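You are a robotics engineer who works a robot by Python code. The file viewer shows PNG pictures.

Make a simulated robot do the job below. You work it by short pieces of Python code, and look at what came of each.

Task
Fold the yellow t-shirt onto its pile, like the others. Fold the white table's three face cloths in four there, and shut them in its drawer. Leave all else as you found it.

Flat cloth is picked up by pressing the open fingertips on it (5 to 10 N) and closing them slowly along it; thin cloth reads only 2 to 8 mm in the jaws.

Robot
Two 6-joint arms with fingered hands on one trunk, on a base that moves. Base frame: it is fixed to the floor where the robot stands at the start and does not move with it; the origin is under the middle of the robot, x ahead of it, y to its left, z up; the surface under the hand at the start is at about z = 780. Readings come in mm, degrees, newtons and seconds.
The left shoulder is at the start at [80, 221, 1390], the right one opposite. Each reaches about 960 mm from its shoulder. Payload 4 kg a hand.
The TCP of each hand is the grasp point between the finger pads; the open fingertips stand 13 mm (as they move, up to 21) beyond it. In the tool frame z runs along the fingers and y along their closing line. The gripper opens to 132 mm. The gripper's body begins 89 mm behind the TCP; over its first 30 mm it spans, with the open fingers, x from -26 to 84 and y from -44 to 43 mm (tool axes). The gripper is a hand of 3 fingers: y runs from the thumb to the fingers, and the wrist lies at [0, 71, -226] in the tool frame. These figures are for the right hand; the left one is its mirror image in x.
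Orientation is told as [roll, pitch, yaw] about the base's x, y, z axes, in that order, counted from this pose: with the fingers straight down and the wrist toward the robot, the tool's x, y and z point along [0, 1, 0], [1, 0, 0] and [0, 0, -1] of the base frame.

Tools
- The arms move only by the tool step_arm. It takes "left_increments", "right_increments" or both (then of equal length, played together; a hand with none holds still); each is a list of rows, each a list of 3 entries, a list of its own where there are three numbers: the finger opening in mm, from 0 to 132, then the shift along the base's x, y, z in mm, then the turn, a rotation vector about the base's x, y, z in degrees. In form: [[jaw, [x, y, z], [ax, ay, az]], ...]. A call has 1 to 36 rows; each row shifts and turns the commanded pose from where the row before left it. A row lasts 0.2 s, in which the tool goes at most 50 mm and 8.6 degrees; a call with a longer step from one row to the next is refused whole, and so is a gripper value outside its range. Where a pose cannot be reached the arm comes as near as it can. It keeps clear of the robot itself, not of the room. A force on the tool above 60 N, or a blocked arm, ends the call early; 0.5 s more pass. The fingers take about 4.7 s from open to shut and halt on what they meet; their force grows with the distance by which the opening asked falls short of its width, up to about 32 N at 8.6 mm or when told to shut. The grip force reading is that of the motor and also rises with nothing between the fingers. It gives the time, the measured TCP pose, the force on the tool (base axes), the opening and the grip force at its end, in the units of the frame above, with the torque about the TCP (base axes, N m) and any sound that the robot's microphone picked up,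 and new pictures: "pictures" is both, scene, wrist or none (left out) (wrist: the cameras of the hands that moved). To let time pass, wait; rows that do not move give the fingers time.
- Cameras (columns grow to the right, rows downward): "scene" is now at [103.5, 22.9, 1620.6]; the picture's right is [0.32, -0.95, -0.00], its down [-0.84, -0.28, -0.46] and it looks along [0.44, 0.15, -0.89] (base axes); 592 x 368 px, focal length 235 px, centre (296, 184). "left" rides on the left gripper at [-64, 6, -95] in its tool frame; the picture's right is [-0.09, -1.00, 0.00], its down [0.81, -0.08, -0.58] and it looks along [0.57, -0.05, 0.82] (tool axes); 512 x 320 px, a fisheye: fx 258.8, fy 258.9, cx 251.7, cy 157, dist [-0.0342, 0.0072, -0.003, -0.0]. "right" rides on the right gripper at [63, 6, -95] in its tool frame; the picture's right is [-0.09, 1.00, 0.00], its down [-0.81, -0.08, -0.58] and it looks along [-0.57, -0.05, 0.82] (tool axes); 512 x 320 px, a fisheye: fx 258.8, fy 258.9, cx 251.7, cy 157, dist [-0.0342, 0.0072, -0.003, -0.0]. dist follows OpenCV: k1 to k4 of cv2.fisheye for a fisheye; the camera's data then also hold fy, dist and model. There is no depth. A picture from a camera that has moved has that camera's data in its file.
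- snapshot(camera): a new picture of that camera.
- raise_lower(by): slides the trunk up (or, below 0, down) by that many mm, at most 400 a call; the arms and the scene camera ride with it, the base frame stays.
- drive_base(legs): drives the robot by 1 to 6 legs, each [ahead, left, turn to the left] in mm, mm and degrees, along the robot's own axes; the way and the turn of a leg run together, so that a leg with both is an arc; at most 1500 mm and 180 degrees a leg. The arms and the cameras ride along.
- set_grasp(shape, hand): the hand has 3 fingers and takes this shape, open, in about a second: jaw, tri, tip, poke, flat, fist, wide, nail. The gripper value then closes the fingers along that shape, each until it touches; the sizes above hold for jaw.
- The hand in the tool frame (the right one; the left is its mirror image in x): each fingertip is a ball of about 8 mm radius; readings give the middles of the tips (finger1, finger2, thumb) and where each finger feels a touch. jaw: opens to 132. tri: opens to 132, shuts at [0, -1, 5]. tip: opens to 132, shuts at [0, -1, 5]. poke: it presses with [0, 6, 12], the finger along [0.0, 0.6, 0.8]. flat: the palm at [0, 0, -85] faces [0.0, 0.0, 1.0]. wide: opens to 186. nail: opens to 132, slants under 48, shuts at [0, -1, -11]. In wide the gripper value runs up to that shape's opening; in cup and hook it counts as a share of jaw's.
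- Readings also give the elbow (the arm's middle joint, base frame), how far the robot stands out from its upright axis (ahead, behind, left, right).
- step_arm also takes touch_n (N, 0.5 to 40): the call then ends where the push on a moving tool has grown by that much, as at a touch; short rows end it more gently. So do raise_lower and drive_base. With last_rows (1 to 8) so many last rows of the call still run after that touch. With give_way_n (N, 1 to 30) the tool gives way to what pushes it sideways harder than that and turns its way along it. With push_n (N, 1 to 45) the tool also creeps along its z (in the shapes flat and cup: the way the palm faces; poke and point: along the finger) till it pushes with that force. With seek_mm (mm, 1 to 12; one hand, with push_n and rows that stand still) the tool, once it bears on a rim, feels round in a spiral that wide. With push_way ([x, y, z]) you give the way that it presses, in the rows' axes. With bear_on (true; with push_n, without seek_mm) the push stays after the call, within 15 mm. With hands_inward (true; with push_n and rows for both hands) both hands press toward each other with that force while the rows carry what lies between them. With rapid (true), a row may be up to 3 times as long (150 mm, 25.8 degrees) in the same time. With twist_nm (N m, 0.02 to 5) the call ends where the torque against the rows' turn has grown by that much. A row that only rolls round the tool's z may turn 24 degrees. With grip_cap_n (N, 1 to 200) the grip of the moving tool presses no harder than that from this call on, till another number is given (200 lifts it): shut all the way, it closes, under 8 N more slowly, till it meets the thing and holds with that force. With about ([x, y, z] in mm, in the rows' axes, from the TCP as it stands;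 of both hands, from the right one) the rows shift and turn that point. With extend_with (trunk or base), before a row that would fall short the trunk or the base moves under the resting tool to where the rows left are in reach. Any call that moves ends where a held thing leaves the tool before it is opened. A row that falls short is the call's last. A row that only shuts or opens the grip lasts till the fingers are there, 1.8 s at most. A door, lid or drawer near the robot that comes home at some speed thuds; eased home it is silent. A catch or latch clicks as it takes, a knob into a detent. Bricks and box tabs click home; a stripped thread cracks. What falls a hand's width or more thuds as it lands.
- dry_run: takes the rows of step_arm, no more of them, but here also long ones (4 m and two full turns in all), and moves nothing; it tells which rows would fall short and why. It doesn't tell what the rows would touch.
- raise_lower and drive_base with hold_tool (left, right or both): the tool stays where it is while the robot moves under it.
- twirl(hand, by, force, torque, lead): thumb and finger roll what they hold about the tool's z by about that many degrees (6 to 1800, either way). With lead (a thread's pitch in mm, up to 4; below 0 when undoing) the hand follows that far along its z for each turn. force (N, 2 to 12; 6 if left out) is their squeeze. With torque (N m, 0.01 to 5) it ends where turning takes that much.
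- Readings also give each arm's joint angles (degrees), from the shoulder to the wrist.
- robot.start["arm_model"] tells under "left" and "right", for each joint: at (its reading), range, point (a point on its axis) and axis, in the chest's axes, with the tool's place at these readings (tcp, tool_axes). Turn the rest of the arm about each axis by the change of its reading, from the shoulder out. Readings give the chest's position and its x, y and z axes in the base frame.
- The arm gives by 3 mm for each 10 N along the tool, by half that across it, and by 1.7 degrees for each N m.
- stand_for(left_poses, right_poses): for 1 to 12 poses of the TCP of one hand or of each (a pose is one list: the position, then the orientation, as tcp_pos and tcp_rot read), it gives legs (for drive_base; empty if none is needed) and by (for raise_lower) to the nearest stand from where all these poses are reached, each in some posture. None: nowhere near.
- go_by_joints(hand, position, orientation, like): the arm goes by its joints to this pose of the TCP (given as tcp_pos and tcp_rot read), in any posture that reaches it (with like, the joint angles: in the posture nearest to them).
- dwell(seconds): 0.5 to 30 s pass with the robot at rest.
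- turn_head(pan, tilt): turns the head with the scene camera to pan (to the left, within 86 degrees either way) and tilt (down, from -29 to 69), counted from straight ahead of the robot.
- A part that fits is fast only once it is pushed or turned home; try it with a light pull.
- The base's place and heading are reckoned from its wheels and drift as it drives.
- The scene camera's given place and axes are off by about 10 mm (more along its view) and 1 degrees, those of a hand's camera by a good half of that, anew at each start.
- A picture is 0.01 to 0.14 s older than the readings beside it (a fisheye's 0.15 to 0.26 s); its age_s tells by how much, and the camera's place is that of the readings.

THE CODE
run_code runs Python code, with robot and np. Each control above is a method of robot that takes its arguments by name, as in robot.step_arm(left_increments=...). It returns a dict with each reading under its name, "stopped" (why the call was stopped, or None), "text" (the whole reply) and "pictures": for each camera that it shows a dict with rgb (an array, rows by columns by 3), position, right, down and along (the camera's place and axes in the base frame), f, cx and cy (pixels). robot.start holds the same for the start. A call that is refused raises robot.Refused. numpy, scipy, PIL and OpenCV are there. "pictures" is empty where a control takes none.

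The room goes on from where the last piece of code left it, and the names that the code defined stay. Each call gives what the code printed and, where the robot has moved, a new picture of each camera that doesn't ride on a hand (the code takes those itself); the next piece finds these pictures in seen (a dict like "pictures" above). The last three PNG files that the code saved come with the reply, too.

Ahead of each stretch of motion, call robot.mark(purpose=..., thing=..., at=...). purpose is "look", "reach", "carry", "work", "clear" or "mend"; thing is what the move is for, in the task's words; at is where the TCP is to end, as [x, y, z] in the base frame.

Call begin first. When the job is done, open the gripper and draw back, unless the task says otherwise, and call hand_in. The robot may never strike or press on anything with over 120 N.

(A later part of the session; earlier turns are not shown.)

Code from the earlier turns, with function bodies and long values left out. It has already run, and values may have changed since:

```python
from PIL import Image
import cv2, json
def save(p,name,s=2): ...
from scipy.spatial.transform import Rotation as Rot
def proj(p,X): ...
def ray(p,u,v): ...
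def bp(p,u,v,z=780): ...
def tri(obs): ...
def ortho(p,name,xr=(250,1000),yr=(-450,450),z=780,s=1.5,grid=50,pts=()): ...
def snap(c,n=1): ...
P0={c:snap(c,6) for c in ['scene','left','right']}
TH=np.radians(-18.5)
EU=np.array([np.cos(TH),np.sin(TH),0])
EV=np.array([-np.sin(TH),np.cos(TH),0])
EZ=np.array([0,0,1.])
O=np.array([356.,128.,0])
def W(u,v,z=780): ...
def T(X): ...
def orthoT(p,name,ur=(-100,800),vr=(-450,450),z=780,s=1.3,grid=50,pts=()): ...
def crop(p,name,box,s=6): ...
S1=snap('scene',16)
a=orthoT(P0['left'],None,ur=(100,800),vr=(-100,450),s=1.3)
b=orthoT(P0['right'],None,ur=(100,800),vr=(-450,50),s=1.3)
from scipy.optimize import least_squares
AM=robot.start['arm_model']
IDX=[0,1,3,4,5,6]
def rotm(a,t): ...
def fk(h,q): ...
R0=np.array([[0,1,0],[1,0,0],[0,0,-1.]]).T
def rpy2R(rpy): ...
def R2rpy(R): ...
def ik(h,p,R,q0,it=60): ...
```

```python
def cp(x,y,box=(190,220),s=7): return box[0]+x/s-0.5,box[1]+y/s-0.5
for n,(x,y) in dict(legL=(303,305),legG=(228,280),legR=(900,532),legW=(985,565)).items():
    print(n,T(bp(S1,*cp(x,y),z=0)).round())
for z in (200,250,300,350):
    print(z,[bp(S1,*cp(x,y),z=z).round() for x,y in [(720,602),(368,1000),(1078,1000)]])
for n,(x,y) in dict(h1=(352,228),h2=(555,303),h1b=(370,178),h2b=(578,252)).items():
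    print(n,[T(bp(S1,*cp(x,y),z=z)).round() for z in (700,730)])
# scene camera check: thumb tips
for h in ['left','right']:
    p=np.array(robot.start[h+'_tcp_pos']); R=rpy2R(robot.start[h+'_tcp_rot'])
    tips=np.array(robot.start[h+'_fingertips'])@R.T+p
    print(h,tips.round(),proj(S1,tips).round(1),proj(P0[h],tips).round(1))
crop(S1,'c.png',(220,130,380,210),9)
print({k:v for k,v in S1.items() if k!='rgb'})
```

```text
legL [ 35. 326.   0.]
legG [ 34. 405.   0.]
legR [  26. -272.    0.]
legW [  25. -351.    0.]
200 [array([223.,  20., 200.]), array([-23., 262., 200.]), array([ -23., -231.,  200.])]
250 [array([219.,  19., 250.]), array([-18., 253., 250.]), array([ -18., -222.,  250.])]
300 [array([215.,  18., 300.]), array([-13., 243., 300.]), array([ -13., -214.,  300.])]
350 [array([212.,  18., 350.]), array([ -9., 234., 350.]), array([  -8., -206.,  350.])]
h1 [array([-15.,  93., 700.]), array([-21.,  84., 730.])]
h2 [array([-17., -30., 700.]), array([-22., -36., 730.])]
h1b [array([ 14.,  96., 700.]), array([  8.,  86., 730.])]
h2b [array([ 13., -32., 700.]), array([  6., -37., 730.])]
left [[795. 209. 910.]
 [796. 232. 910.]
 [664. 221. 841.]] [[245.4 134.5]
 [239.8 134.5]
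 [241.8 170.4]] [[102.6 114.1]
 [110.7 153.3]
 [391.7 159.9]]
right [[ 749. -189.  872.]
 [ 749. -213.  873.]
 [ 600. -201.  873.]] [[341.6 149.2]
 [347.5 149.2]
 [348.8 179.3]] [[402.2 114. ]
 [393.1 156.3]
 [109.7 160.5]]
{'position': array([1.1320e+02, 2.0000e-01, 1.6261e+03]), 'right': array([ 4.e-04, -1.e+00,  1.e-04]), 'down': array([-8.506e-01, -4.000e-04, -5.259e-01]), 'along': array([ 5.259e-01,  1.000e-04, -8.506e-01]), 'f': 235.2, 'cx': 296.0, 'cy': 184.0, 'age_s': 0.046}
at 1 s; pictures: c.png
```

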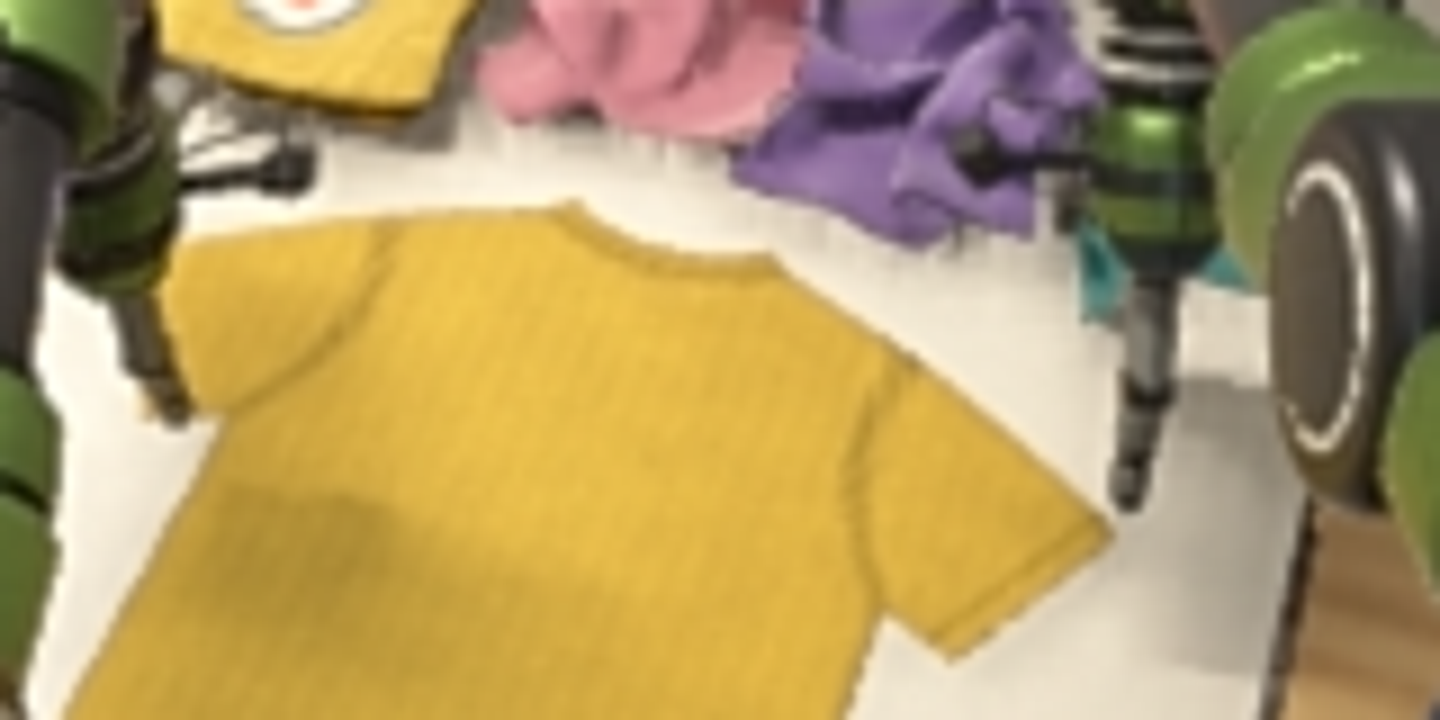

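```python
def tiles(items,name,half=16,s=10,cols=4):
    ims=[]
    for p,(u,v),lab in items:
        u0,v0=int(round(u)),int(round(v))
        M=np.array([[1/s,0,u0-half],[0,1/s,v0-half]],np.float32)
        im=cv2.warpAffine(p['rgb'],M,(2*half*s,2*half*s),flags=cv2.INTER_CUBIC|cv2.WARP_INVERSE_MAP)
        im=np.clip((im/255.)**0.7*255,0,255).astype(np.uint8)
        cv2.drawMarker(im,(int((u-u0+half)*s),int((v-v0+half)*s)),(255,0,0),cv2.MARKER_CROSS,16,1)
        cv2.putText(im,'%s %.1f %.1f'%(lab,u,v),(3,14),0,0.5,(0,0,255),1,cv2.LINE_AA)
        ims.append(im)
    while len(ims)%cols: ims.append(np.zeros_like(ims[0]))
    Image.fromarray(np.vstack([np.hstack(ims[i:i+cols]) for i in range(0,len(ims),cols)])).save(name)
L,Rr=P0['left'],P0['right']
tiles([(L,(394,156),'Lth'),(L,(98,112),'Lf1'),(L,(107,152),'Lf2'),(Rr,(112.5,156),'Rth'),(Rr,(391,112),'Rf1'),(Rr,(383.5,151),'Rf2'),
 (L,(228,128.5),'Lsl_top'),(L,(345,143.5),'Lsl_bot'),(L,(353.5,96.5),'Lpit'),(Rr,(197,106),'Rsl_top'),(Rr,(103,31),'Rsl_bot'),(Rr,(341,91),'teal')],'t.png',half=20,s=8)
tiles([(S1,(344.8,184.7),'Rth'),(S1,(239.2,175.3),'Lth'),(S1,(343.5,189.2),'Rsl_top'),(S1,(325.3,203.2),'Rsl_bot'),(S1,(317.7,198),'Rpit'),(S1,(235.5,175.5),'Lsl_bot'),(S1,(339.7,165.3),'teal'),(S1,(297,257),'hemR')],'t2.png',half=12,s=13)
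```

```text
at 1 s; pictures: t.png, t2.png
```

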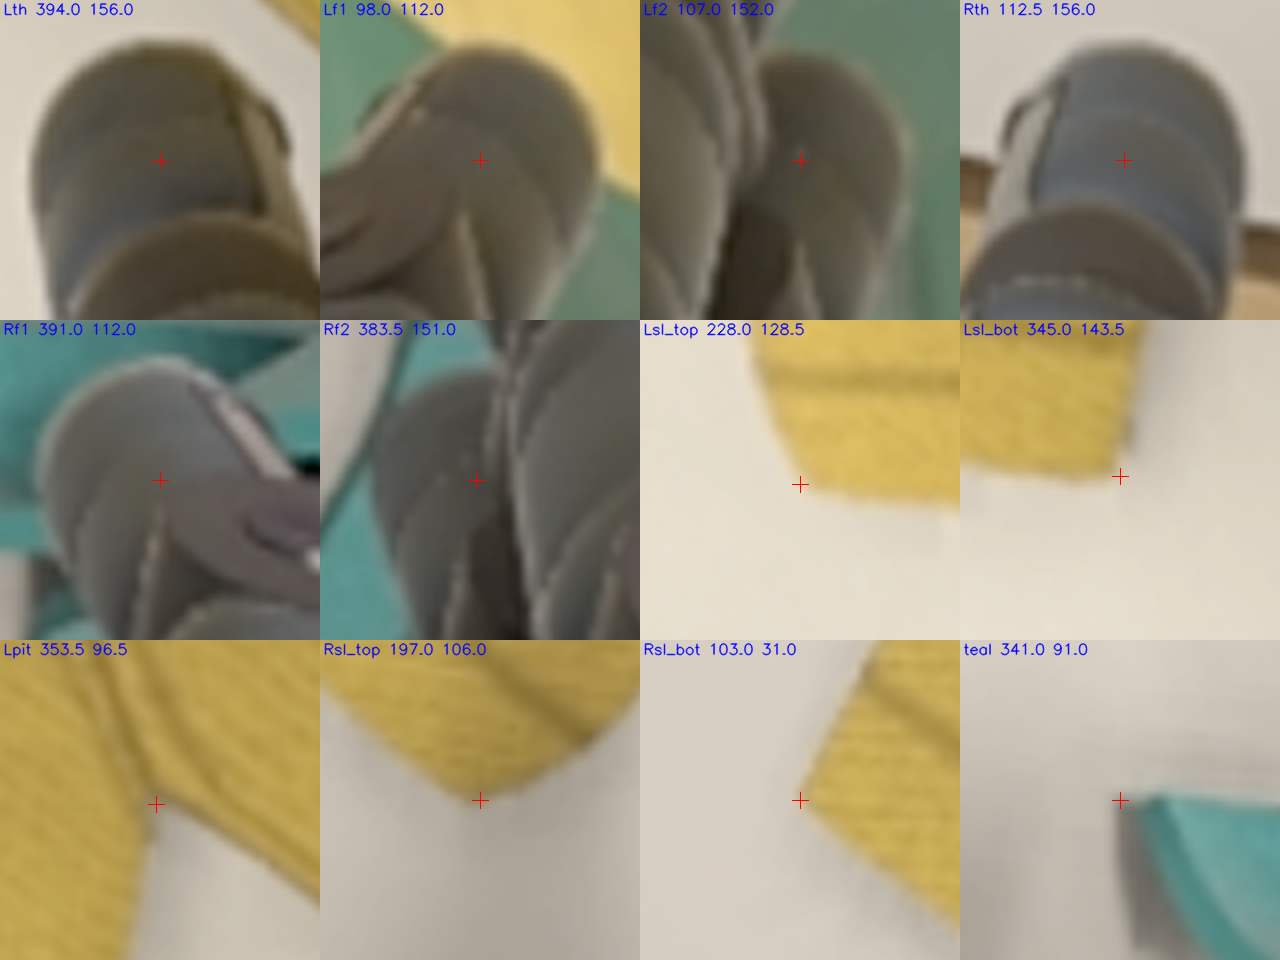

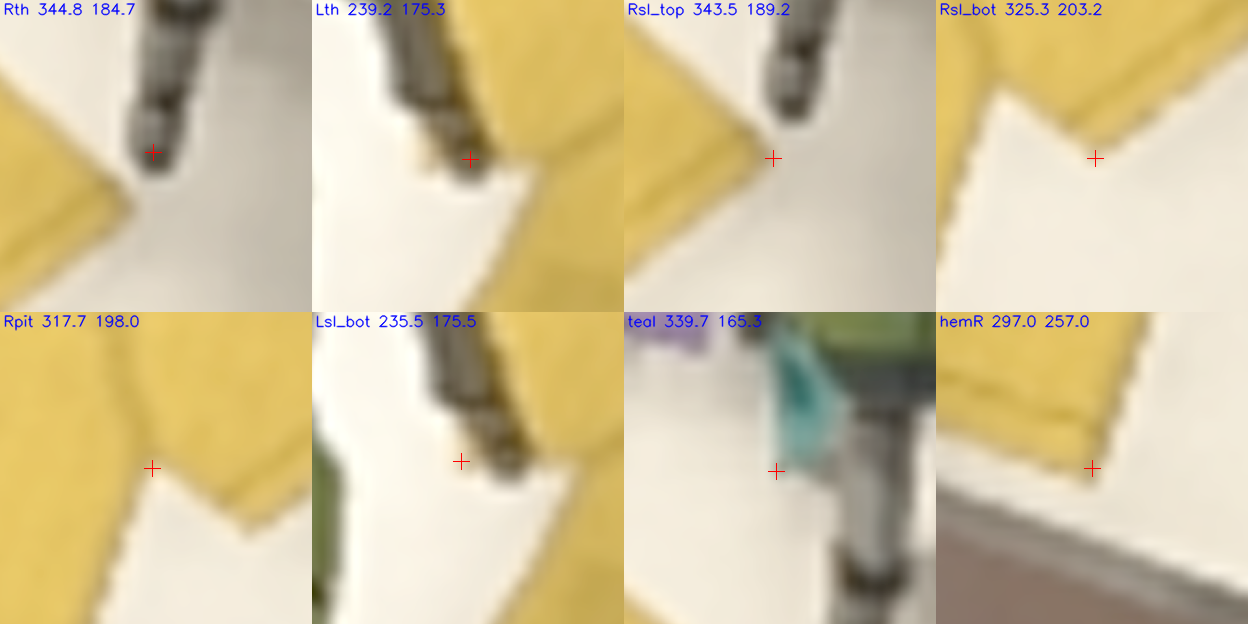

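```python
CAL={c:np.zeros(6) for c in ['scene','left','right']}
def corr(p,c,cal=None):
    k=(cal or CAL)[c]; raw=p.get('raw',p)
    B=np.stack([raw['right'],raw['down'],raw['along']],1)
    U_,_,V_=np.linalg.svd(B); B=U_@V_
    B2=B@Rot.from_rotvec(np.radians(k[3:])).as_matrix()
    q=dict(p); q['raw']={a:raw[a] for a in ['position','right','down','along']}; q['cam']=c
    q['position']=raw['position']+B@k[:3]; q['right'],q['down'],q['along']=B2.T
    return q
def tipsW(r,h):
    return np.array(r[h+'_fingertips'])@rpy2R(r[h+'_tcp_rot']).T+np.array(r[h+'_tcp_pos'])
tl,tr=tipsW(robot.start,'left'),tipsW(robot.start,'right')
OBS=[] # cam, pic, uv, point(name or xyz), sigma
for uv,X in [((393.5,156.5),tl[2]),((98.3,112.3),tl[0]),((107,152),tl[1])]: OBS.append(('left',L,uv,X,1.0))
for uv,X in [((112.5,156.3),tr[2]),((390.3,111.5),tr[0]),((383.8,150.5),tr[1])]: OBS.append(('right',Rr,uv,X,1.0))
OBS+=[('scene',S1,(344.9,184.8),tr[2],.4),('scene',S1,(239.2,175.3),tl[2],.4),
('scene',S1,(343.5,189.0),'Rtop',.4),('scene',S1,(325.3,203.0),'Rbot',.4),('scene',S1,(235.7,175.9),'Lbot',.7),('scene',S1,(244.5,175.7),'Lpit',.7),
('right',Rr,(196.5,106.5),'Rtop',1),('right',Rr,(103,31),'Rbot',1),('left',L,(344.5,143.8),'Lbot',1),('left',L,(353.3,95),'Lpit',1)]
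ZT=[782.,8.]
def solve_cal(verbose=True):
    names=sorted({o[3] for o in OBS if isinstance(o[3],str)})
    x0=[0]*18+[ZT[0]]
    for n in names:
        o=[o for o in OBS if isinstance(o[3],str) and o[3]==n][0]; x0+=list(bp(o[1],*o[2],z=ZT[0])[:2])
    def f(x):
        cal={c:x[6*i:6*i+6] for i,c in enumerate(['scene','left','right'])}; res=[]
        for c,p,uv,X,s in OBS:
            if isinstance(X,str): i=names.index(X); X=np.r_[x[19+2*i:21+2*i],x[18]]
            res+=list((proj(corr(p,c,cal),X)-uv)/s)
        res+=list(x[:6]/[7,7,12,.8,.8,.8])+list(x[6:12]/[4,4,7,.5,.5,.5])+list(x[12:18]/[4,4,7,.5,.5,.5])+[(x[18]-ZT[0])/ZT[1]]
        return np.array(res)
    s=least_squares(f,np.array(x0,float)); x=s.x
    for i,c in enumerate(['scene','left','right']): CAL[c]=x[6*i:6*i+6]
    if verbose:
        print({c:CAL[c].round(2) for c in CAL},'z',x[18].round(1)); print(f(x)[:2*len(OBS)].round(1))
        for i,n in enumerate(names): print(n,T(np.r_[x[19+2*i:21+2*i],x[18]]).round(1))
solve_cal()
_snap=snap
def snap(c,n=4): return corr(_snap(c,n),c)
Sc=corr(S1,'scene')
orthoT(Sc,'o.png',z=782)
print(tri([(Sc,254,127.8),(corr(L,'left'),98,35)]), T(tri([(Sc,254,127.8),(corr(L,'left'),98,35)])[0]))
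```

```text
{'scene': array([  3.73,  -5.43, -10.05,   0.9 ,   0.56,  -0.36]), 'left': array([ 0.73,  1.08,  2.9 , -0.01, -0.03,  0.37]), 'right': array([ 2.16,  2.47, -7.22,  0.02,  0.05,  0.18])} z 788.8
[-0.   0.4  0.1 -0.3  0.   0.   0.3  0.1  0.5 -0.8 -0.6  1.  -0.1 -0.2
 -0.1 -0.4 -0.2  0.3  0.7 -0.2 -0.4  0.6 -0.1  0.   0.1  0.1 -0.2 -0.3
 -0.1 -0.1 -0.  -0. ]
Lbot [281.  223.6 788.8]
Lpit [296.6 188.1 788.8]
Rbot [ 281.5 -182.   788.8]
Rtop [ 370.  -237.   788.8]
(array([970.16721537, 193.6745171 , 808.48469491]), [array([0.09601303, 0.02056271]), array([-0.06566929,  0.38991361])]) [561.59046851 257.15881536 808.48469491]
at 1 s; pictures: o.png
```

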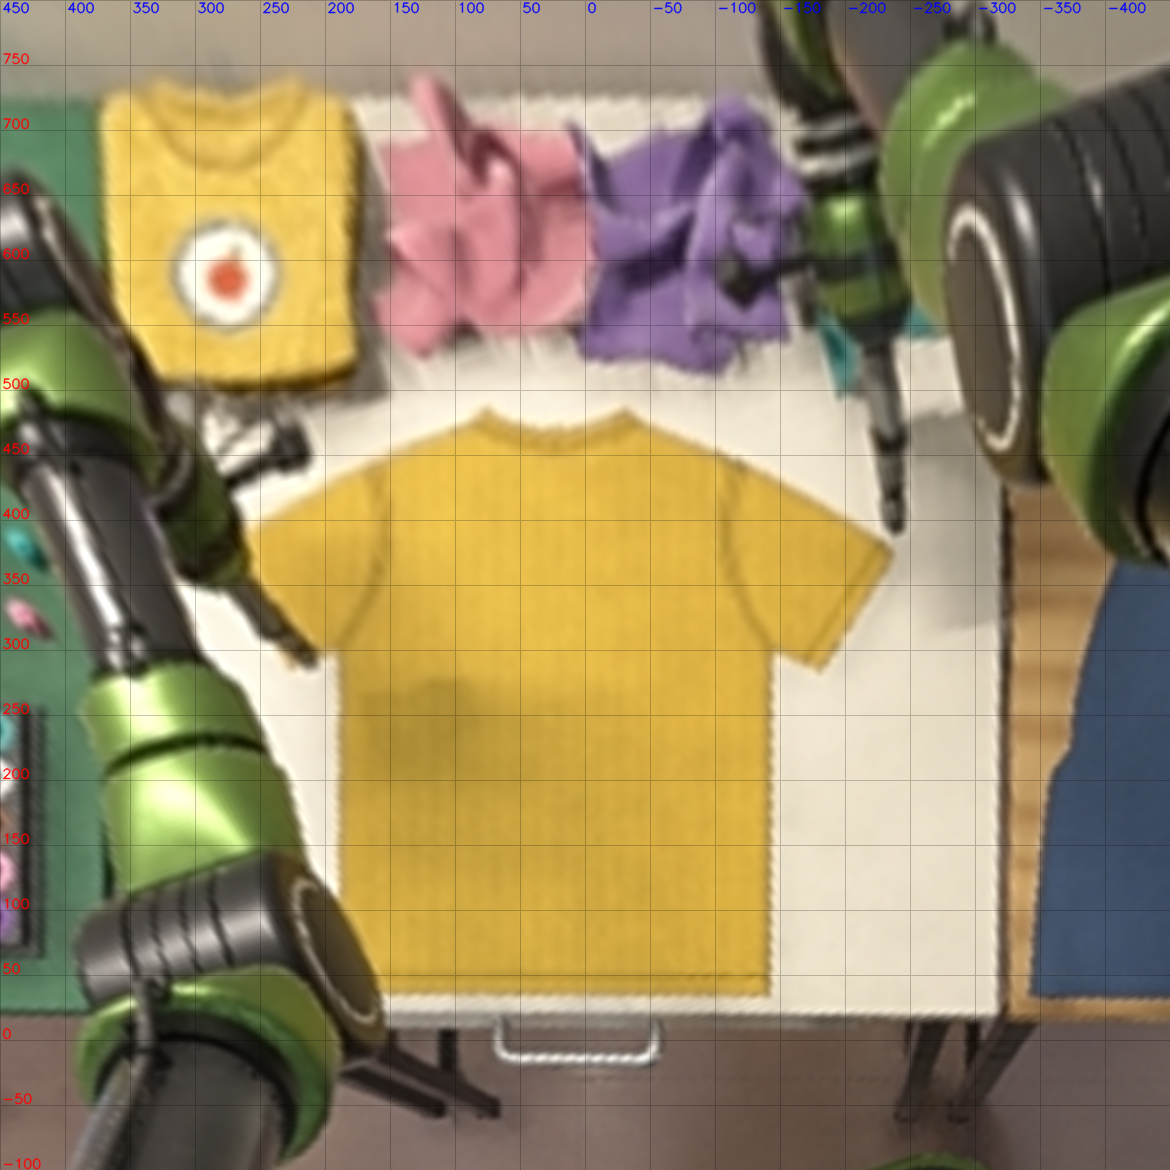

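```python
ST=dict(robot.start); LOG=[]
def upd(r,show=True):
    for k,v in r.items():
        if k not in('pictures','text'): ST[k]=v
    LOG.append({k:v for k,v in r.items() if k!='pictures'})
    if show: status(r)
    return r
RT=Rot.from_euler('z',TH).as_matrix()
def pose(h): return T(ST[h+'_tcp_pos']), RT.T@rpy2R(ST[h+'_tcp_rot'])
def status(r=None):
    s='t=%.1f stop=%s'%(ST['time_s'],ST.get('stopped'))
    for h in ['left','right']:
        p,R=pose(h); s+='\n %s p=%s rpy=%s w=%.1f gf=%.1f F=%s'%(h[0],p.round(1),R2rpy(R).round(0),ST[h+'_grip_width'],ST[h+'_grip_force'],(RT.T@np.array(ST[h+'_ft_force'])).round(1))
    if r is not None:
        ex={k:v for k,v in r.items() if k not in robot.start and k!='pictures'}
        if ex: s+='\n '+str(ex)
    print(s)
def legs_to(u,v,hd=0):
    x,y,a=ST['robot x, y, heading']; tgt=W(u,v)[:2]; dth=np.radians(np.degrees(TH)+hd-a); a=np.radians(a)
    d=np.array([[np.cos(a),np.sin(a)],[-np.sin(a),np.cos(a)]])@(tgt-[x,y])
    if abs(dth)>1e-3: d=np.linalg.solve(np.array([[np.sin(dth),-(1-np.cos(dth))],[1-np.cos(dth),np.sin(dth)]])/dth,d)
    return [[float(d[0]),float(d[1]),float(np.degrees(dth))]]
def mark(purpose,thing,at): robot.mark(purpose=purpose,thing=thing,at=[float(x) for x in W(*at)])
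mark('reach','yellow t-shirt',(425,-176,877))
lg=legs_to(-250,25); print(lg)
r=upd(robot.drive_base(legs=lg)); print(r['text'])
print(T(np.r_[ST['robot x, y, heading'][:2],0]))
S=snap('scene',8); orthoT(S,'o.png',z=785)
Lp,Rp=snap('left'),snap('right'); save(Lp,'l.png'); save(Rp,'r.png')
```

```text
[[87.80683051782886, 249.60086026140456, -18.3]]
t=4.0 stop=None
 l p=[470.6 259.5 879.6] rpy=[ -0. -28.   1.] w=131.9 gf=0.0 F=[ 0.   0.  -0.1]
 r p=[ 425.6 -162.8  876.9] rpy=[-0.  0.  1.] w=131.9 gf=0.0 F=[-0.1  0.5  0. ]
time_s: 4.0
left_tcp_pos: [884.6, 224.8, 879.6]
left_tcp_rot: [0.0, -28.4, -17.5]
left_ft_force: [0.0, 0.0, -0.1]
left_moment: [0.0, -0.01, 0.02]
left_grip_width: 131.9
left_grip_force: 0.0
left_shape: jaw
left_fingertips: [[-12.0, 74.0, 5.5], [11.2, 74.2, 5.5], [0.3, -74.4, 3.6]]
left_joint angles: [-0.1, 36.6, 0.0, 60.1, 0.0, -108.1, 0.1]
left_elbow: [509.0, 343.0, 1112.0]
right_tcp_pos: [708.0, -161.4, 876.9]
right_tcp_rot: [-0.1, 0.1, -17.7]
right_ft_force: [0.1, 0.5, 0.0]
right_moment: [-0.08, 0.02, 0.01]
right_grip_width: 131.9
right_grip_force: 0.0
right_shape: jaw
right_fingertips: [[12.5, 74.0, 4.7], [-12.1, 73.9, 4.4], [-0.4, -75.1, 3.6]]
right_joint angles: [-1.7, 59.4, 0.0, 15.4, 1.3, -114.5, 2.1]
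right_elbow: [464.0, -94.0, 1232.0]
trunk travel left (down, up): [-643.0, 197.0]
robot x, y, heading: [126.3, 236.1, -17.4]
stands out: [810.0, 290.0, 290.0, 300.0]
chest position: [129.4, 231.3, 1390.3]
chest axes: [[0.9539, -0.3001, -0.0038], [0.3001, 0.9539, 0.0003], [0.0035, -0.0014, 1.0]]
head pan, tilt: [0.0, 58.0]
[-252.13057696   29.62890755    0.        ]
at 4 s; pictures: scene, o.png, l.png, r.png
```

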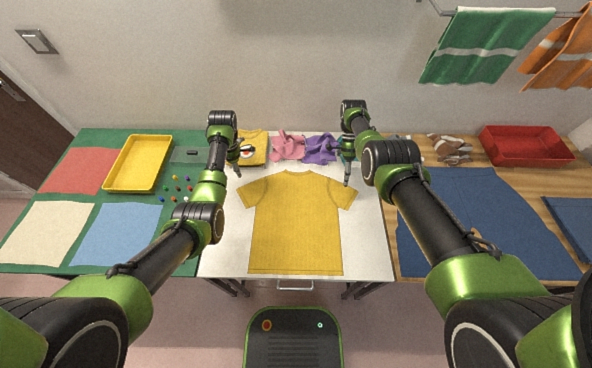

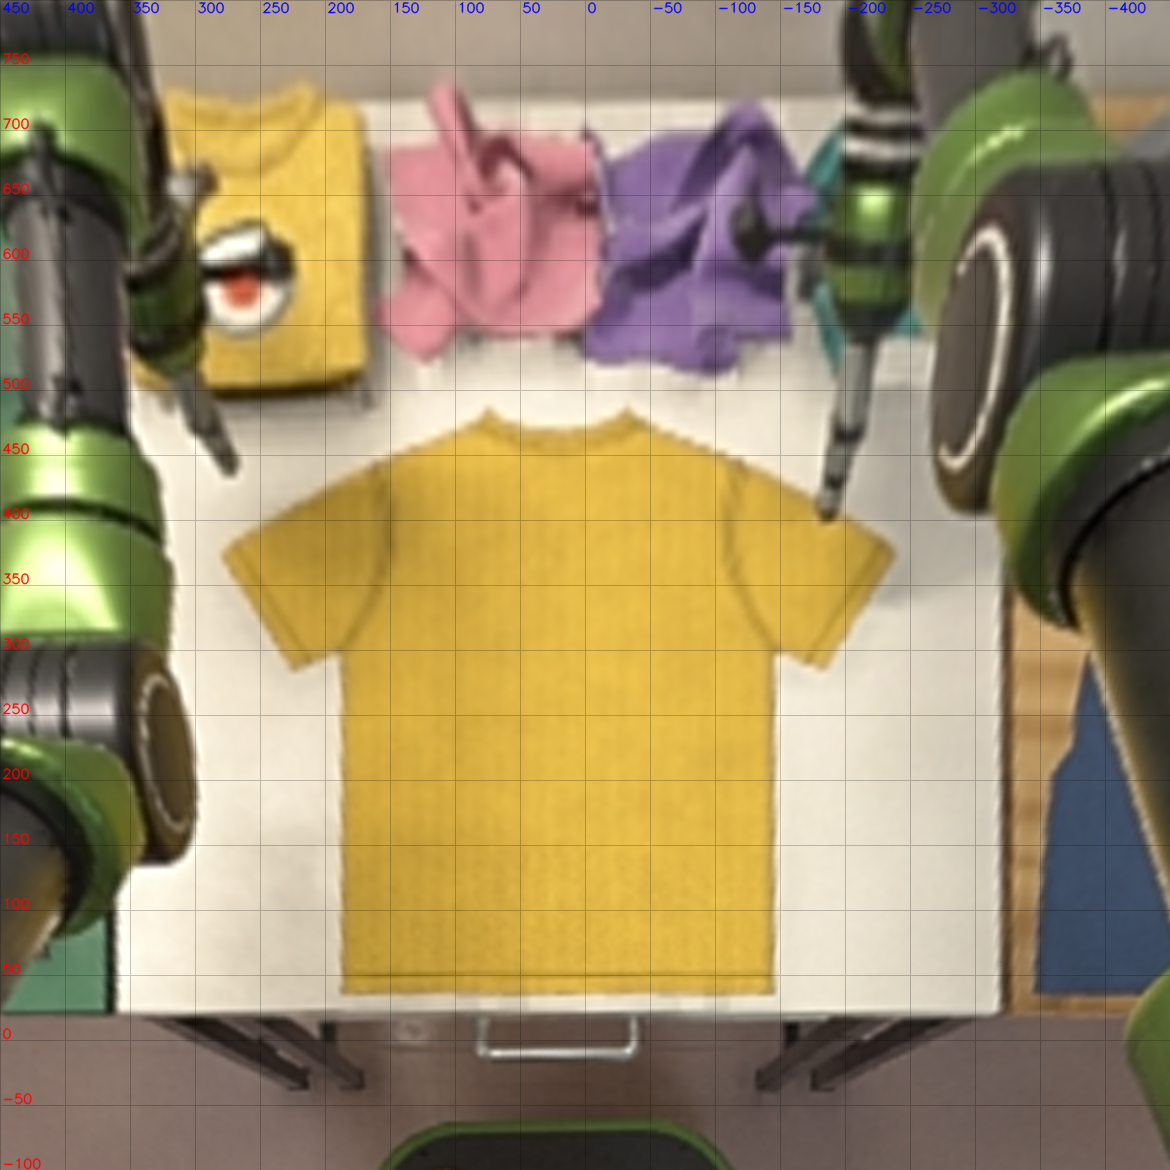

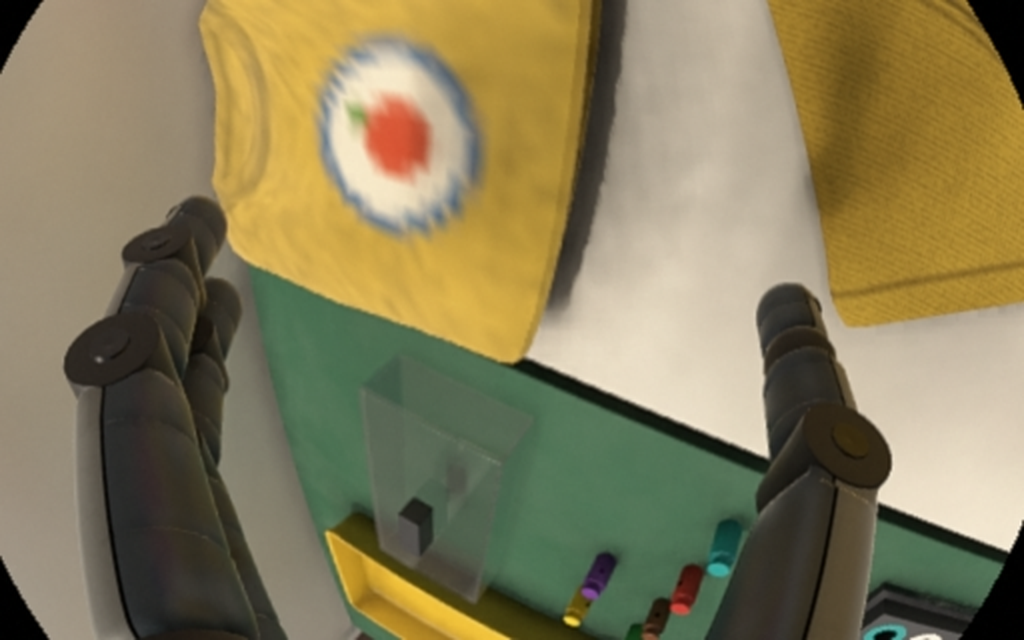

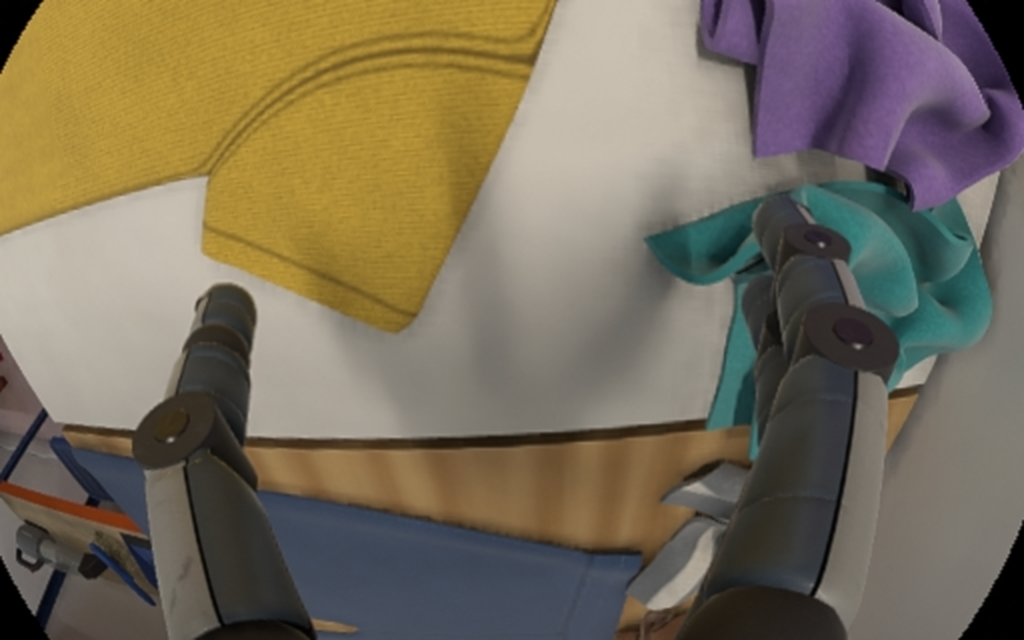

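```python
L0=corr(L,'left'); R0c=corr(Rr,'right')
for n,obs in dict(apple=[(L0,97.5,35),(Lp,198.5,68.5)],cornerNL=[(L0,123,116),(Lp,259,181)],slL=[(L0,228,128.5),(Lp,423,163)],slR=[(R0c,196.5,106.5),(Rp,200,166)],slRb=[(R0c,103,31),(Rp,101,125.5)],teal=[(R0c,345,90.5),(Rp,322,119)],purp=[(R0c,404,70),(Rp,378,78)]).items():
    X,e=tri(obs); print(n,T(X).round(1),np.round(e,1).tolist())
a=orthoT(S,None,ur=(430,760),vr=(100,420),z=812,s=2.2); b=orthoT(Lp,None,ur=(430,760),vr=(100,420),z=812,s=2.2)
Image.fromarray(np.hstack([a,b])).save('h.png')

from scipy.spatial.transform import Slerp
from scipy.interpolate import PchipInterpolator
def ori(yaw,tu=0,tv=0):
    # fingers down, yawed; then tips swung toward +u by tu and toward +v by tv (degrees)
    return Rot.from_rotvec(np.radians([tv,-tu,0])).as_matrix()@rpy2R([0,0,yaw])
def chest(dz=0):
    return np.array(ST['chest position'])+[0,0,dz], np.array(ST['chest axes']).T
def qnow(h): return np.array(ST[h+'_joint angles'])[IDX]
def ikT(h,p,R,q0=None,dz=0,du=0,dv=0):
    c,A=chest(dz); c=c+du*EU+dv*EV
    return ik(h,A.T@(W(*p)-c),A.T@RT@R,qnow(h) if q0 is None else q0)
def skel(h,q,dz=0):
    c,A=chest(dz); p,R,pts,_=fk(h,q); z=R[:,2]
    sx=1 if h=='right' else -1
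    P=[pts[1],pts[2],pts[3],pts[4],pts[5],p-100*z,p]
    out=[]
    for a,b,r in zip(P[:-1],P[1:],[65,60,50,52,42,32]):
        for t in np.linspace(0,1,6): out.append(np.r_[T(A@(a+(b-a)*t)+c),r])
    out.append(np.r_[T(A@(p+R@np.array([sx*63,6,-98]))+c),24])
    return np.array(out)
def gap(ql,qr,dz=0):
    a,b=skel('left',ql,dz),skel('right',qr,dz)
    return (np.linalg.norm(a[:,None,:3]-b[None,:,:3],axis=2)-a[:,None,3]-b[None,:,3]).min()
JAW={'left':132.,'right':132.}
def dense(h,wps,start=None):
    p0,R_0=start or pose(h); P=[p0];Rs=[R_0];J=[JAW[h]]
    for w in wps:
        P.append(P[-1] if w[0] is None else np.array(w[0],float)); Rs.append(Rs[-1] if len(w)<2 or w[1] is None else w[1]); J.append(J[-1] if len(w)<3 or w[2] is None else w[2])
    return np.array(P),Rot.from_matrix(np.array(Rs)),np.array(J,float)
def plan(left=None,right=None,v=35,w=7,smooth=True,ease=True,start={}):
    D={h:dense(h,x,start.get(h)) for h,x in (('left',left),('right',right)) if x}
    m=max(len(d[0]) for d in D.values()); assert all(len(d[0])==m for d in D.values())
    cost=np.full(m-1,0.3)
    for P,Rs,J in D.values():
        cost=np.maximum(cost,np.linalg.norm(np.diff(P,axis=0),axis=1)/v)
        cost=np.maximum(cost,np.degrees((Rs[1:]*Rs[:-1].inv()).magnitude())/w)
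        cost=np.maximum(cost,np.abs(np.diff(J))/6)
    kn=np.r_[0,np.cumsum(cost)]; n=int(np.ceil(kn[-1]))+(2 if ease else 0)
    while True:
        wt=np.ones(n)
        if ease and n>=5: wt[[0,-1]]=.35; wt[[1,-2]]=.75
        t=np.r_[0,np.cumsum(wt)]/wt.sum()*kn[-1]; t[-1]=kn[-1]
        out={}; ok=True
        for h,(P,Rs,J) in D.items():
            pp=PchipInterpolator(kn,P)(t) if smooth and m>2 else np.stack([np.interp(t,kn,P[:,i]) for i in range(3)],1)
            rr=Slerp(kn,Rs)(t); jj=np.interp(t,kn,J); out[h]=(pp,rr,jj)
            if np.linalg.norm(np.diff(pp,axis=0),axis=1).max()>49 or np.degrees((rr[1:]*rr[:-1].inv()).magnitude()).max()>8.4: ok=False
        if ok: return out
        n+=1
def rows_of(pl):
    R={}
    for h,(pp,rr,jj) in pl.items():
        d=np.diff(pp,axis=0)@RT.T; a=np.degrees((rr[1:]*rr[:-1].inv()).as_rotvec())@RT.T
        R[h+'_increments']=[[float(jj[i+1]),d[i].tolist(),a[i].tolist()] for i in range(len(d))]
    return R
def check(pl,dz=0,q0=None,quiet=False):
    q=dict(q0) if q0 else {h:qnow(h) for h in JAW}; n=len(next(iter(pl.values()))[0]); worst={h:[0,999,0] for h in pl}; g=1e9; umax=0
    for i in range(1,n):
        for h,(pp,rr,jj) in pl.items():
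            qq,e,mg=ikT(h,pp[i],rr[i].as_matrix(),q[h],dz)
            worst[h]=[max(worst[h][0],e),min(worst[h][1],mg),max(worst[h][2],np.abs(qq-q[h]).max())]; q[h]=qq
            s=skel(h,qq,dz); umax=max(umax,(s[:-8,0]+s[:-8,3]).max(),s[-1,0]+s[-1,3])
        g=min(g,gap(q['left'],q['right'],dz))
    if not quiet: print('rows',n-1,{h:dict(err=round(w[0],1),margin=round(w[1]),dq=round(w[2]),q=q[h].round().tolist()) for h,w in worst.items()},'gap %.0f umax %.0f'%(g,umax))
    return q,max(w[0] for w in worst.values()),g
def run(pl,show=True,**kw):
    R=rows_of(pl); n=len(next(iter(R.values()))); k=int(np.ceil(n/36)); b=np.linspace(0,n,k+1).round().astype(int)
    for i in range(k):
        r=upd(robot.step_arm(**{h:x[b[i]:b[i+1]] for h,x in R.items()},**kw),show=False)
        if r['stopped']: break
    for h in pl: JAW[h]=float(pl[h][2][-1])
    if show: status(r)
    return r
def dry(pl):
    R=rows_of(pl); R={h:x[:36] for h,x in R.items()}; print(robot.dry_run(**R)['text'][:600])
OP=44
pl=plan(left=[((400,60,930),ori(35,18),90),((335,-150,880),ori(56),55),((338,-186,835),ori(58),OP)],
        right=[((270,-190,880),ori(-45,15),90),((100,-130,860),ori(-88),55),((58,-106,835),ori(-90),OP)])
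check(pl); dry(pl)
```

```text
apple [551.9 253.  814.7] [[0.1, 0.9], [-0.4, -1.3]]
cornerNL [490.6 334.4 812.1] [[-0.3, 1.3], [0.1, -1.8]]
slL [371.5 280.9 785.1] [[-0.1, 0.6], [-0.0, -0.8]]
slR [ 369.8 -242.5  779.4] [[1.2, 1.2], [-1.3, -0.8]]
slRb [ 281.1 -183.4  786.1] [[0.9, 0.6], [-1.0, -0.3]]
teal [ 484.1 -195.1  789.8] [[0.5, 0.7], [-0.6, -0.6]]
purp [ 534.6 -160.3  784.5] [[0.5, 0.8], [-0.7, -0.6]]
rows 18 {'left': {'err': np.float64(21.3), 'margin': 0, 'dq': 25, 'q': [-35.0, 61.0, 6.0, 42.0, -70.0, 76.0]}, 'right': {'err': np.float64(95.3), 'margin': 0, 'dq': 18, 'q': [-3.0, -24.0, 125.0, 40.0, -96.0, 100.0]}} gap 74 umax 540
left hand would fall short: row 4, 5, 6, 16, 17, 18 (row 4: joint 5 at its end (1 is at the shoulder); short by 20.0 mm and 3.0 degrees; the last pose is in reach with the trunk moved by -350.0 mm; with extend_with the robot looks for a place from which the rows are in reach)
right hand would fall short: row 1, 2, 3, 4, 5, 6, 7, 8, 9, 10, 11, 12, 13, 14, 15, 16, 17, 18 (row 1: joint 5 at its end (1 is at the shoulder); short by 7.0 mm and 2.0 degrees; another posture of the arm reaches the last pose; with extend_with the robot looks for a place from which the rows are in reach)
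left fingertips
at 4 s; pictures: scene, h.png
```

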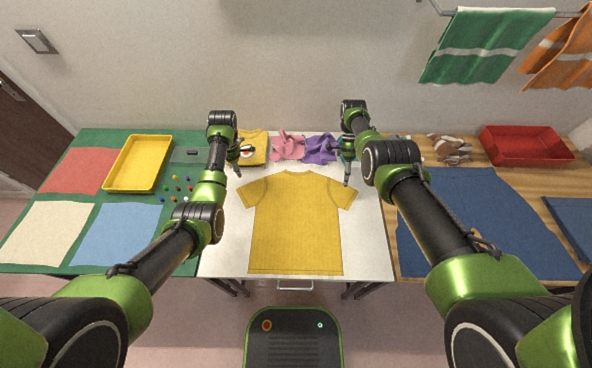

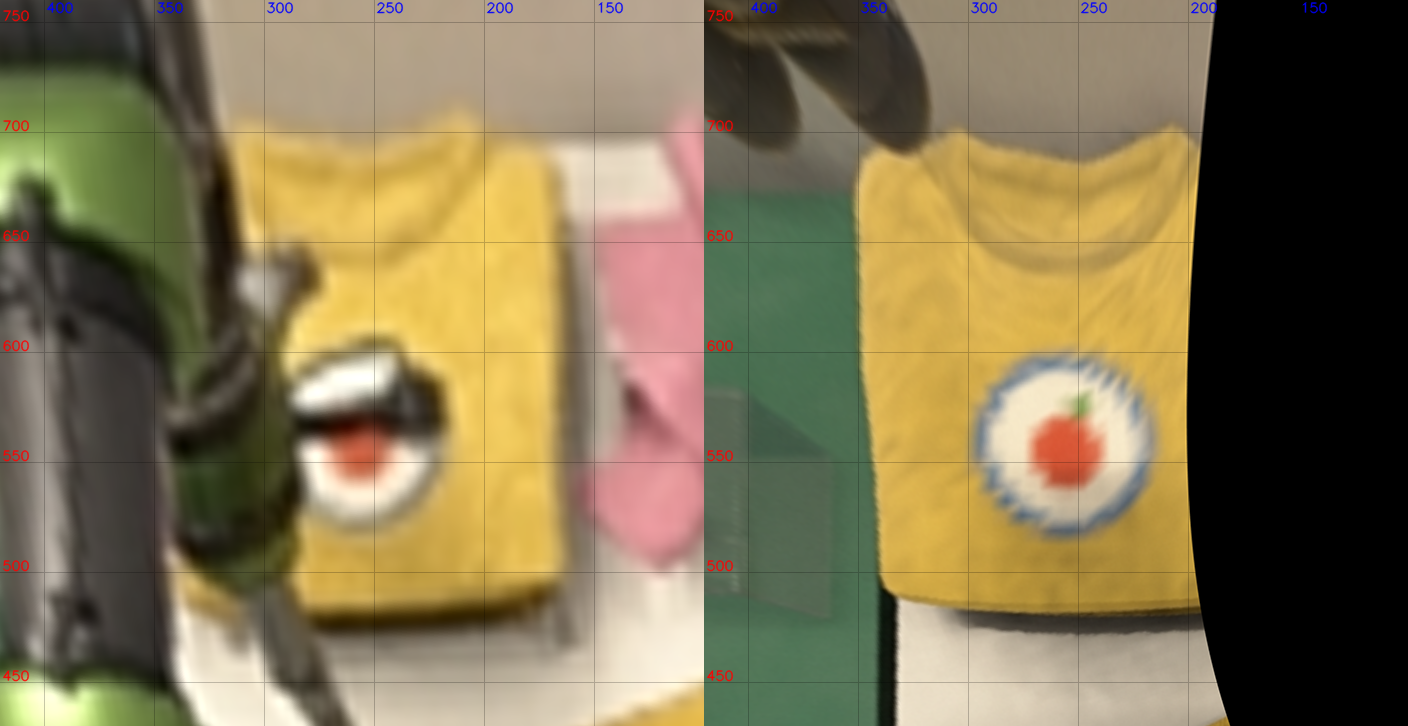

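```python
OP=34; HC=OP/2+8
nR=np.array([0.526,0.851]); cuffR=np.array([326.,-211.]); pR=cuffR+nR*(HC+3)
pH=np.array([58.,-144+3+HC])
pl=plan(left=[((380,170,890),ori(35,25),105),((170,-30,875),ori(75,10),62),((*pH,832),ori(90),OP)],
        right=[((420,-170,880),ori(-42,18),100),((370,-185,862),ori(-90,8),64),((*pR,832),ori(-121.7),OP)])
q,e,g=check(pl); dry(pl); print(pR,pH)
```

```text
rows 22 {'left': {'err': np.float64(0.1), 'margin': 2, 'dq': 8, 'q': [-52.0, -1.0, 104.0, 25.0, -72.0, 140.0]}, 'right': {'err': np.float64(31.2), 'margin': 0, 'dq': 17, 'q': [8.0, 15.0, 85.0, 36.0, -82.0, 116.0]}} gap 18 umax 544
right hand would fall short: row 2, 3, 4, 5, 6, 7, 8, 11, 13, 15 (row 2: joint 5 at its end (1 is at the shoulder); short by 3.0 mm and 5.0 degrees; another posture of the arm reaches the last pose; with extend_with the robot looks for a place from which the rows are in reach)
left fingertips at the last pose, as now bent (base frame): [[408.0, 67.0, 828.0], [385.0, 74.0, 828.0], [350.0, -71.0, 829.0]]
right fingertips at the last pose, as now bent (base frame): [[567.0, -213.0, 829.0], [552.0, -195.0, 829.0], [674.0, -108.0, 830.0]]
[ 340.728 -187.172] [  58. -116.]
at 4 s; pictures: scene
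```

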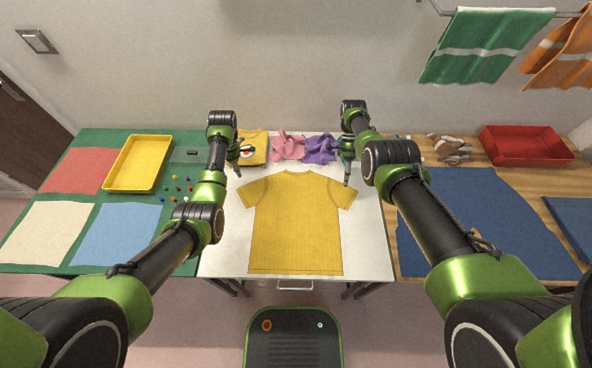

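```python
ZTAB=782.
def frame_from(y,zhint):
    y=np.array(y,float); y/=np.linalg.norm(y); z=np.array(zhint,float); z-=y*(z@y); z/=np.linalg.norm(z); return np.stack([np.cross(y,z),y,z],1)
def side_arc(p0,R0_,vf,rad,sgn,lean=25,hfac=0.8,zend=16,n=6,v0=None):
    # fold about the line v=vf toward sgn*v; returns TCP waypoints
    x0=R0_[:,0]; w=[]
    r0=abs(p0[1]-vf)
    for k in range(1,n+1):
        ph=np.pi*k/n
        x=Rot.from_rotvec([-sgn*ph,0,0]).apply(x0)
        z=np.array([0,0,-1.]); z-=x*(z@x); z/=np.linalg.norm(z)
        ax=x*np.sign(x[0]); z=Rot.from_rotvec(ax*np.radians(-sgn*lean*(k/n)**1.5)).apply(z)
        R=np.stack([x,np.cross(z,x),z],1)
        r=r0+(rad-r0)*k/n
        pin=np.array([p0[0],vf-sgn*r*np.cos(ph),ZTAB+10+(zend-10)*k/n+hfac*r*np.sin(ph)])
        w.append((pin-5*z,R,None))
    return w
pR3=np.r_[pR,795]; pH3=np.r_[pH,795]
for dz in (0,50,90):
    ql,_,_=ikT('left',pH3,ori(90),[-52,-1,104,25,-72,140],dz); qr,e,_=ikT('right',pR3,ori(-121.7),[8,15,85,36,-82,116],dz)
    print(dz,ql.round(),qr.round(),e,gap(ql,qr,dz))
    pf=plan(left=side_arc(pH3,ori(90),-63,36,1,lean=20),right=side_arc(pR3,ori(-121.7),-63,112,1,lean=20),v=16,start={'left':(pH3,ori(90)),'right':(pR3,ori(-121.7))})
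    check(pf,dz,{'left':ql,'right':qr})
    print([round(gap(ikT('left',pf['left'][0][i],pf['left'][1][i].as_matrix(),ql,dz)[0],ikT('right',pf['right'][0][i],pf['right'][1][i].as_matrix(),qr,dz)[0],dz)) for i in range(0,len(pf['left'][0]),3)])
for dz in (0,50):
  for w1 in [((440,-170,870),ori(-25,25),110),((430,-170,860),ori(-30,30),110),((425,-175,850),ori(-35,25),110)]:
    st={h:(pose(h)[0]+[0,0,dz],pose(h)[1]) for h in JAW}
    pl=plan(right=[w1,((385,-185,850),ori(-85,20),68),((*pR,832),ori(-121.7),OP)],start=st)
    check(pl,dz)
```

```text
0 [-52.  -1.  98.  26. -66. 137.] [  8.  15.  79.  37. -77. 112.] 0.01575462745851973 24.11181801723302
rows 23 {'left': {'err': np.float64(0.3), 'margin': 34, 'dq': 3, 'q': [-30.0, -17.0, 108.0, 56.0, -66.0, 107.0]}, 'right': {'err': np.float64(0.3), 'margin': 24, 'dq': 8, 'q': [-26.0, 30.0, 58.0, 20.0, -90.0, 85.0]}} gap 12 umax 413
[24, 15, 16, 22, 28, 36, 32, 33]
50 [-52.  -0.  89.  28. -59. 133.] [  8.  16.  69.  38. -70. 106.] 0.2922855103299981 39.3939870706009
rows 23 {'left': {'err': np.float64(0.3), 'margin': 39, 'dq': 3, 'q': [-30.0, -16.0, 99.0, 60.0, -62.0, 99.0]}, 'right': {'err': np.float64(0.3), 'margin': 33, 'dq': 9, 'q': [-26.0, 33.0, 45.0, 20.0, -80.0, 81.0]}} gap 23 umax 413
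[39, 26, 27, 31, 36, 47, 47, 55]
90 [-52.   1.  81.  30. -53. 129.] [  8.  18.  59.  40. -64. 101.] 0.05430635414396889 58.15674317243952
rows 23 {'left': {'err': np.float64(0.3), 'margin': 43, 'dq': 3, 'q': [-30.0, -14.0, 91.0, 63.0, -58.0, 92.0]}, 'right': {'err': np.float64(0.3), 'margin': 24, 'dq': 12, 'q': [-26.0, 39.0, 26.0, 21.0, -69.0, 77.0]}} gap 37 umax 413
[58, 41, 39, 39, 44, 55, 62, 79]
rows 22 {'right': {'err': np.float64(17.6), 'margin': 0, 'dq': 18, 'q': [8.0, 15.0, 85.0, 36.0, -82.0, 116.0]}} gap 248 umax 544
rows 23 {'right': {'err': np.float64(21.8), 'margin': 0, 'dq': 18, 'q': [8.0, 15.0, 85.0, 36.0, -82.0, 116.0]}} gap 248 umax 543
rows 22 {'right': {'err': np.float64(17.7), 'margin': 0, 'dq': 18, 'q': [8.0, 15.0, 85.0, 36.0, -82.0, 116.0]}} gap 248 umax 543
rows 22 {'right': {'err': np.float64(1.4), 'margin': 2, 'dq': 13, 'q': [8.0, 15.0, 76.0, 37.0, -75.0, 111.0]}} gap 248 umax 542
rows 23 {'right': {'err': np.float64(1.4), 'margin': 0, 'dq': 17, 'q': [8.0, 15.0, 76.0, 37.0, -75.0, 111.0]}} gap 248 umax 542
rows 22 {'right': {'err': np.float64(1.3), 'margin': 1, 'dq': 13, 'q': [8.0, 15.0, 76.0, 37.0, -75.0, 111.0]}} gap 248 umax 542
at 4 s; pictures: none, as the robot has not moved
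```

```python
mark('reach','yellow t-shirt',(*pR,800))
upd(robot.raise_lower(by=55),show=False)
pl=plan(left=[((390,180,915),ori(30,28),108),((180,-20,885),ori(72,12),66),((*pH,822),ori(90),OP)],
        right=[((442,-170,905),ori(-25,24),110),((390,-185,862),ori(-85,18),68),((*pR,822),ori(-121.7),OP)])
q,e,g=check(pl)
if e<4 and g>15:
    r=run(pl); print(ST['left_fingertips'],ST['right_fingertips'],ST['left_joint angles'],ST['right_joint angles'])
    Lp,Rp=snap('left'),snap('right'); save(Lp,'l.png'); save(Rp,'r.png')
    a=orthoT(Lp,None,ur=(-30,170),vr=(-220,-20),z=783,s=3,grid=20,pts=[T(x) for x in tipsW(ST,'left')]); b=orthoT(Rp,None,ur=(240,440),vr=(-290,-90),z=783,s=3,grid=20,pts=[T(x) for x in tipsW(ST,'right')])
    Image.fromarray(np.hstack([a,b])).save('h.png')
```

```text
rows 22 {'left': {'err': np.float64(0.1), 'margin': 6, 'dq': 8, 'q': [-52.0, -1.0, 94.0, 27.0, -62.0, 135.0]}, 'right': {'err': np.float64(8.2), 'margin': 0, 'dq': 18, 'q': [8.0, 15.0, 74.0, 37.0, -73.0, 109.0]}} gap 32 umax 545
at 5 s; pictures: scene
```

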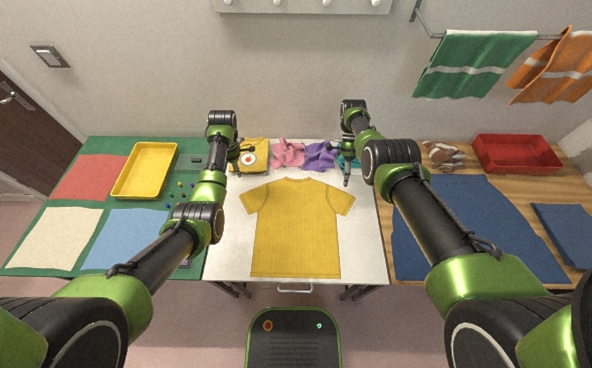

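```python
pl=plan(left=[((390,180,915),ori(30,28),108),((180,-20,885),ori(72,12),66),((*pH,822),ori(90),OP)],
        right=[((440,-170,868),ori(-25,25),110),((385,-185,848),ori(-85,20),68),((*pR,822),ori(-121.7),OP)])
q,e,g=check(pl)
def handviews(name='h.png',z=783,half=100,s=3,hs=('left','right')):
    global HP
    HP={h:snap(h) for h in hs}; top=[];bot=[]
    for h in hs:
        p=pose(h)[0]; u,v=int(round(p[0]/10)*10),int(round(p[1]/10)*10)
        a=orthoT(HP[h],None,ur=(u-half,u+half),vr=(v-half,v+half),z=z,s=s,grid=20,pts=[T(x) for x in tipsW(ST,h)])
        bot.append(a); top.append(cv2.resize(HP[h]['rgb'],(a.shape[1],int(a.shape[1]*320/512)),interpolation=cv2.INTER_CUBIC))
    Image.fromarray(np.vstack([np.hstack(top),np.hstack(bot)])).save(name)
if e<4 and g>15:
    r=run(pl); print(ST['left_fingertips'],ST['right_fingertips'],ST['left_joint angles'],ST['right_joint angles'])
    handviews(s=3.5)
```

```text
rows 22 {'left': {'err': np.float64(0.1), 'margin': 6, 'dq': 8, 'q': [-52.0, -1.0, 94.0, 27.0, -62.0, 135.0]}, 'right': {'err': np.float64(1.2), 'margin': 2, 'dq': 13, 'q': [8.0, 15.0, 74.0, 37.0, -73.0, 109.0]}} gap 32 umax 543
t=11.1 stop=None
 l p=[  55.8 -116.7  823. ] rpy=[ 0. -0. 90.] w=35.3 gf=0.1 F=[ 0.5  1.1 -0.4]
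 r p=[ 335.6 -187.4  824. ] rpy=[  -0.   -0. -122.] w=33.6 gf=0.1 F=[ 0.5  0.3 -0.3]
 {"left joints allow a turn about the tool's z of": [90.0, -20.0], "right joints allow a turn about the tool's z of": [50.0, -90.0]}
[[-11.6, 25.1, 5.2], [12.3, 25.5, 5.8], [0.4, -26.0, 3.7]] [[11.6, 25.1, 5.3], [-12.5, 25.3, 4.4], [0.0, -25.8, 4.0]] [-52.8, -1.1, 0.0, 94.2, 26.8, -62.6, 135.6] [7.6, 13.9, 0.0, 76.0, 37.0, -74.0, 109.9]
at 11 s; pictures: scene, h.png
```

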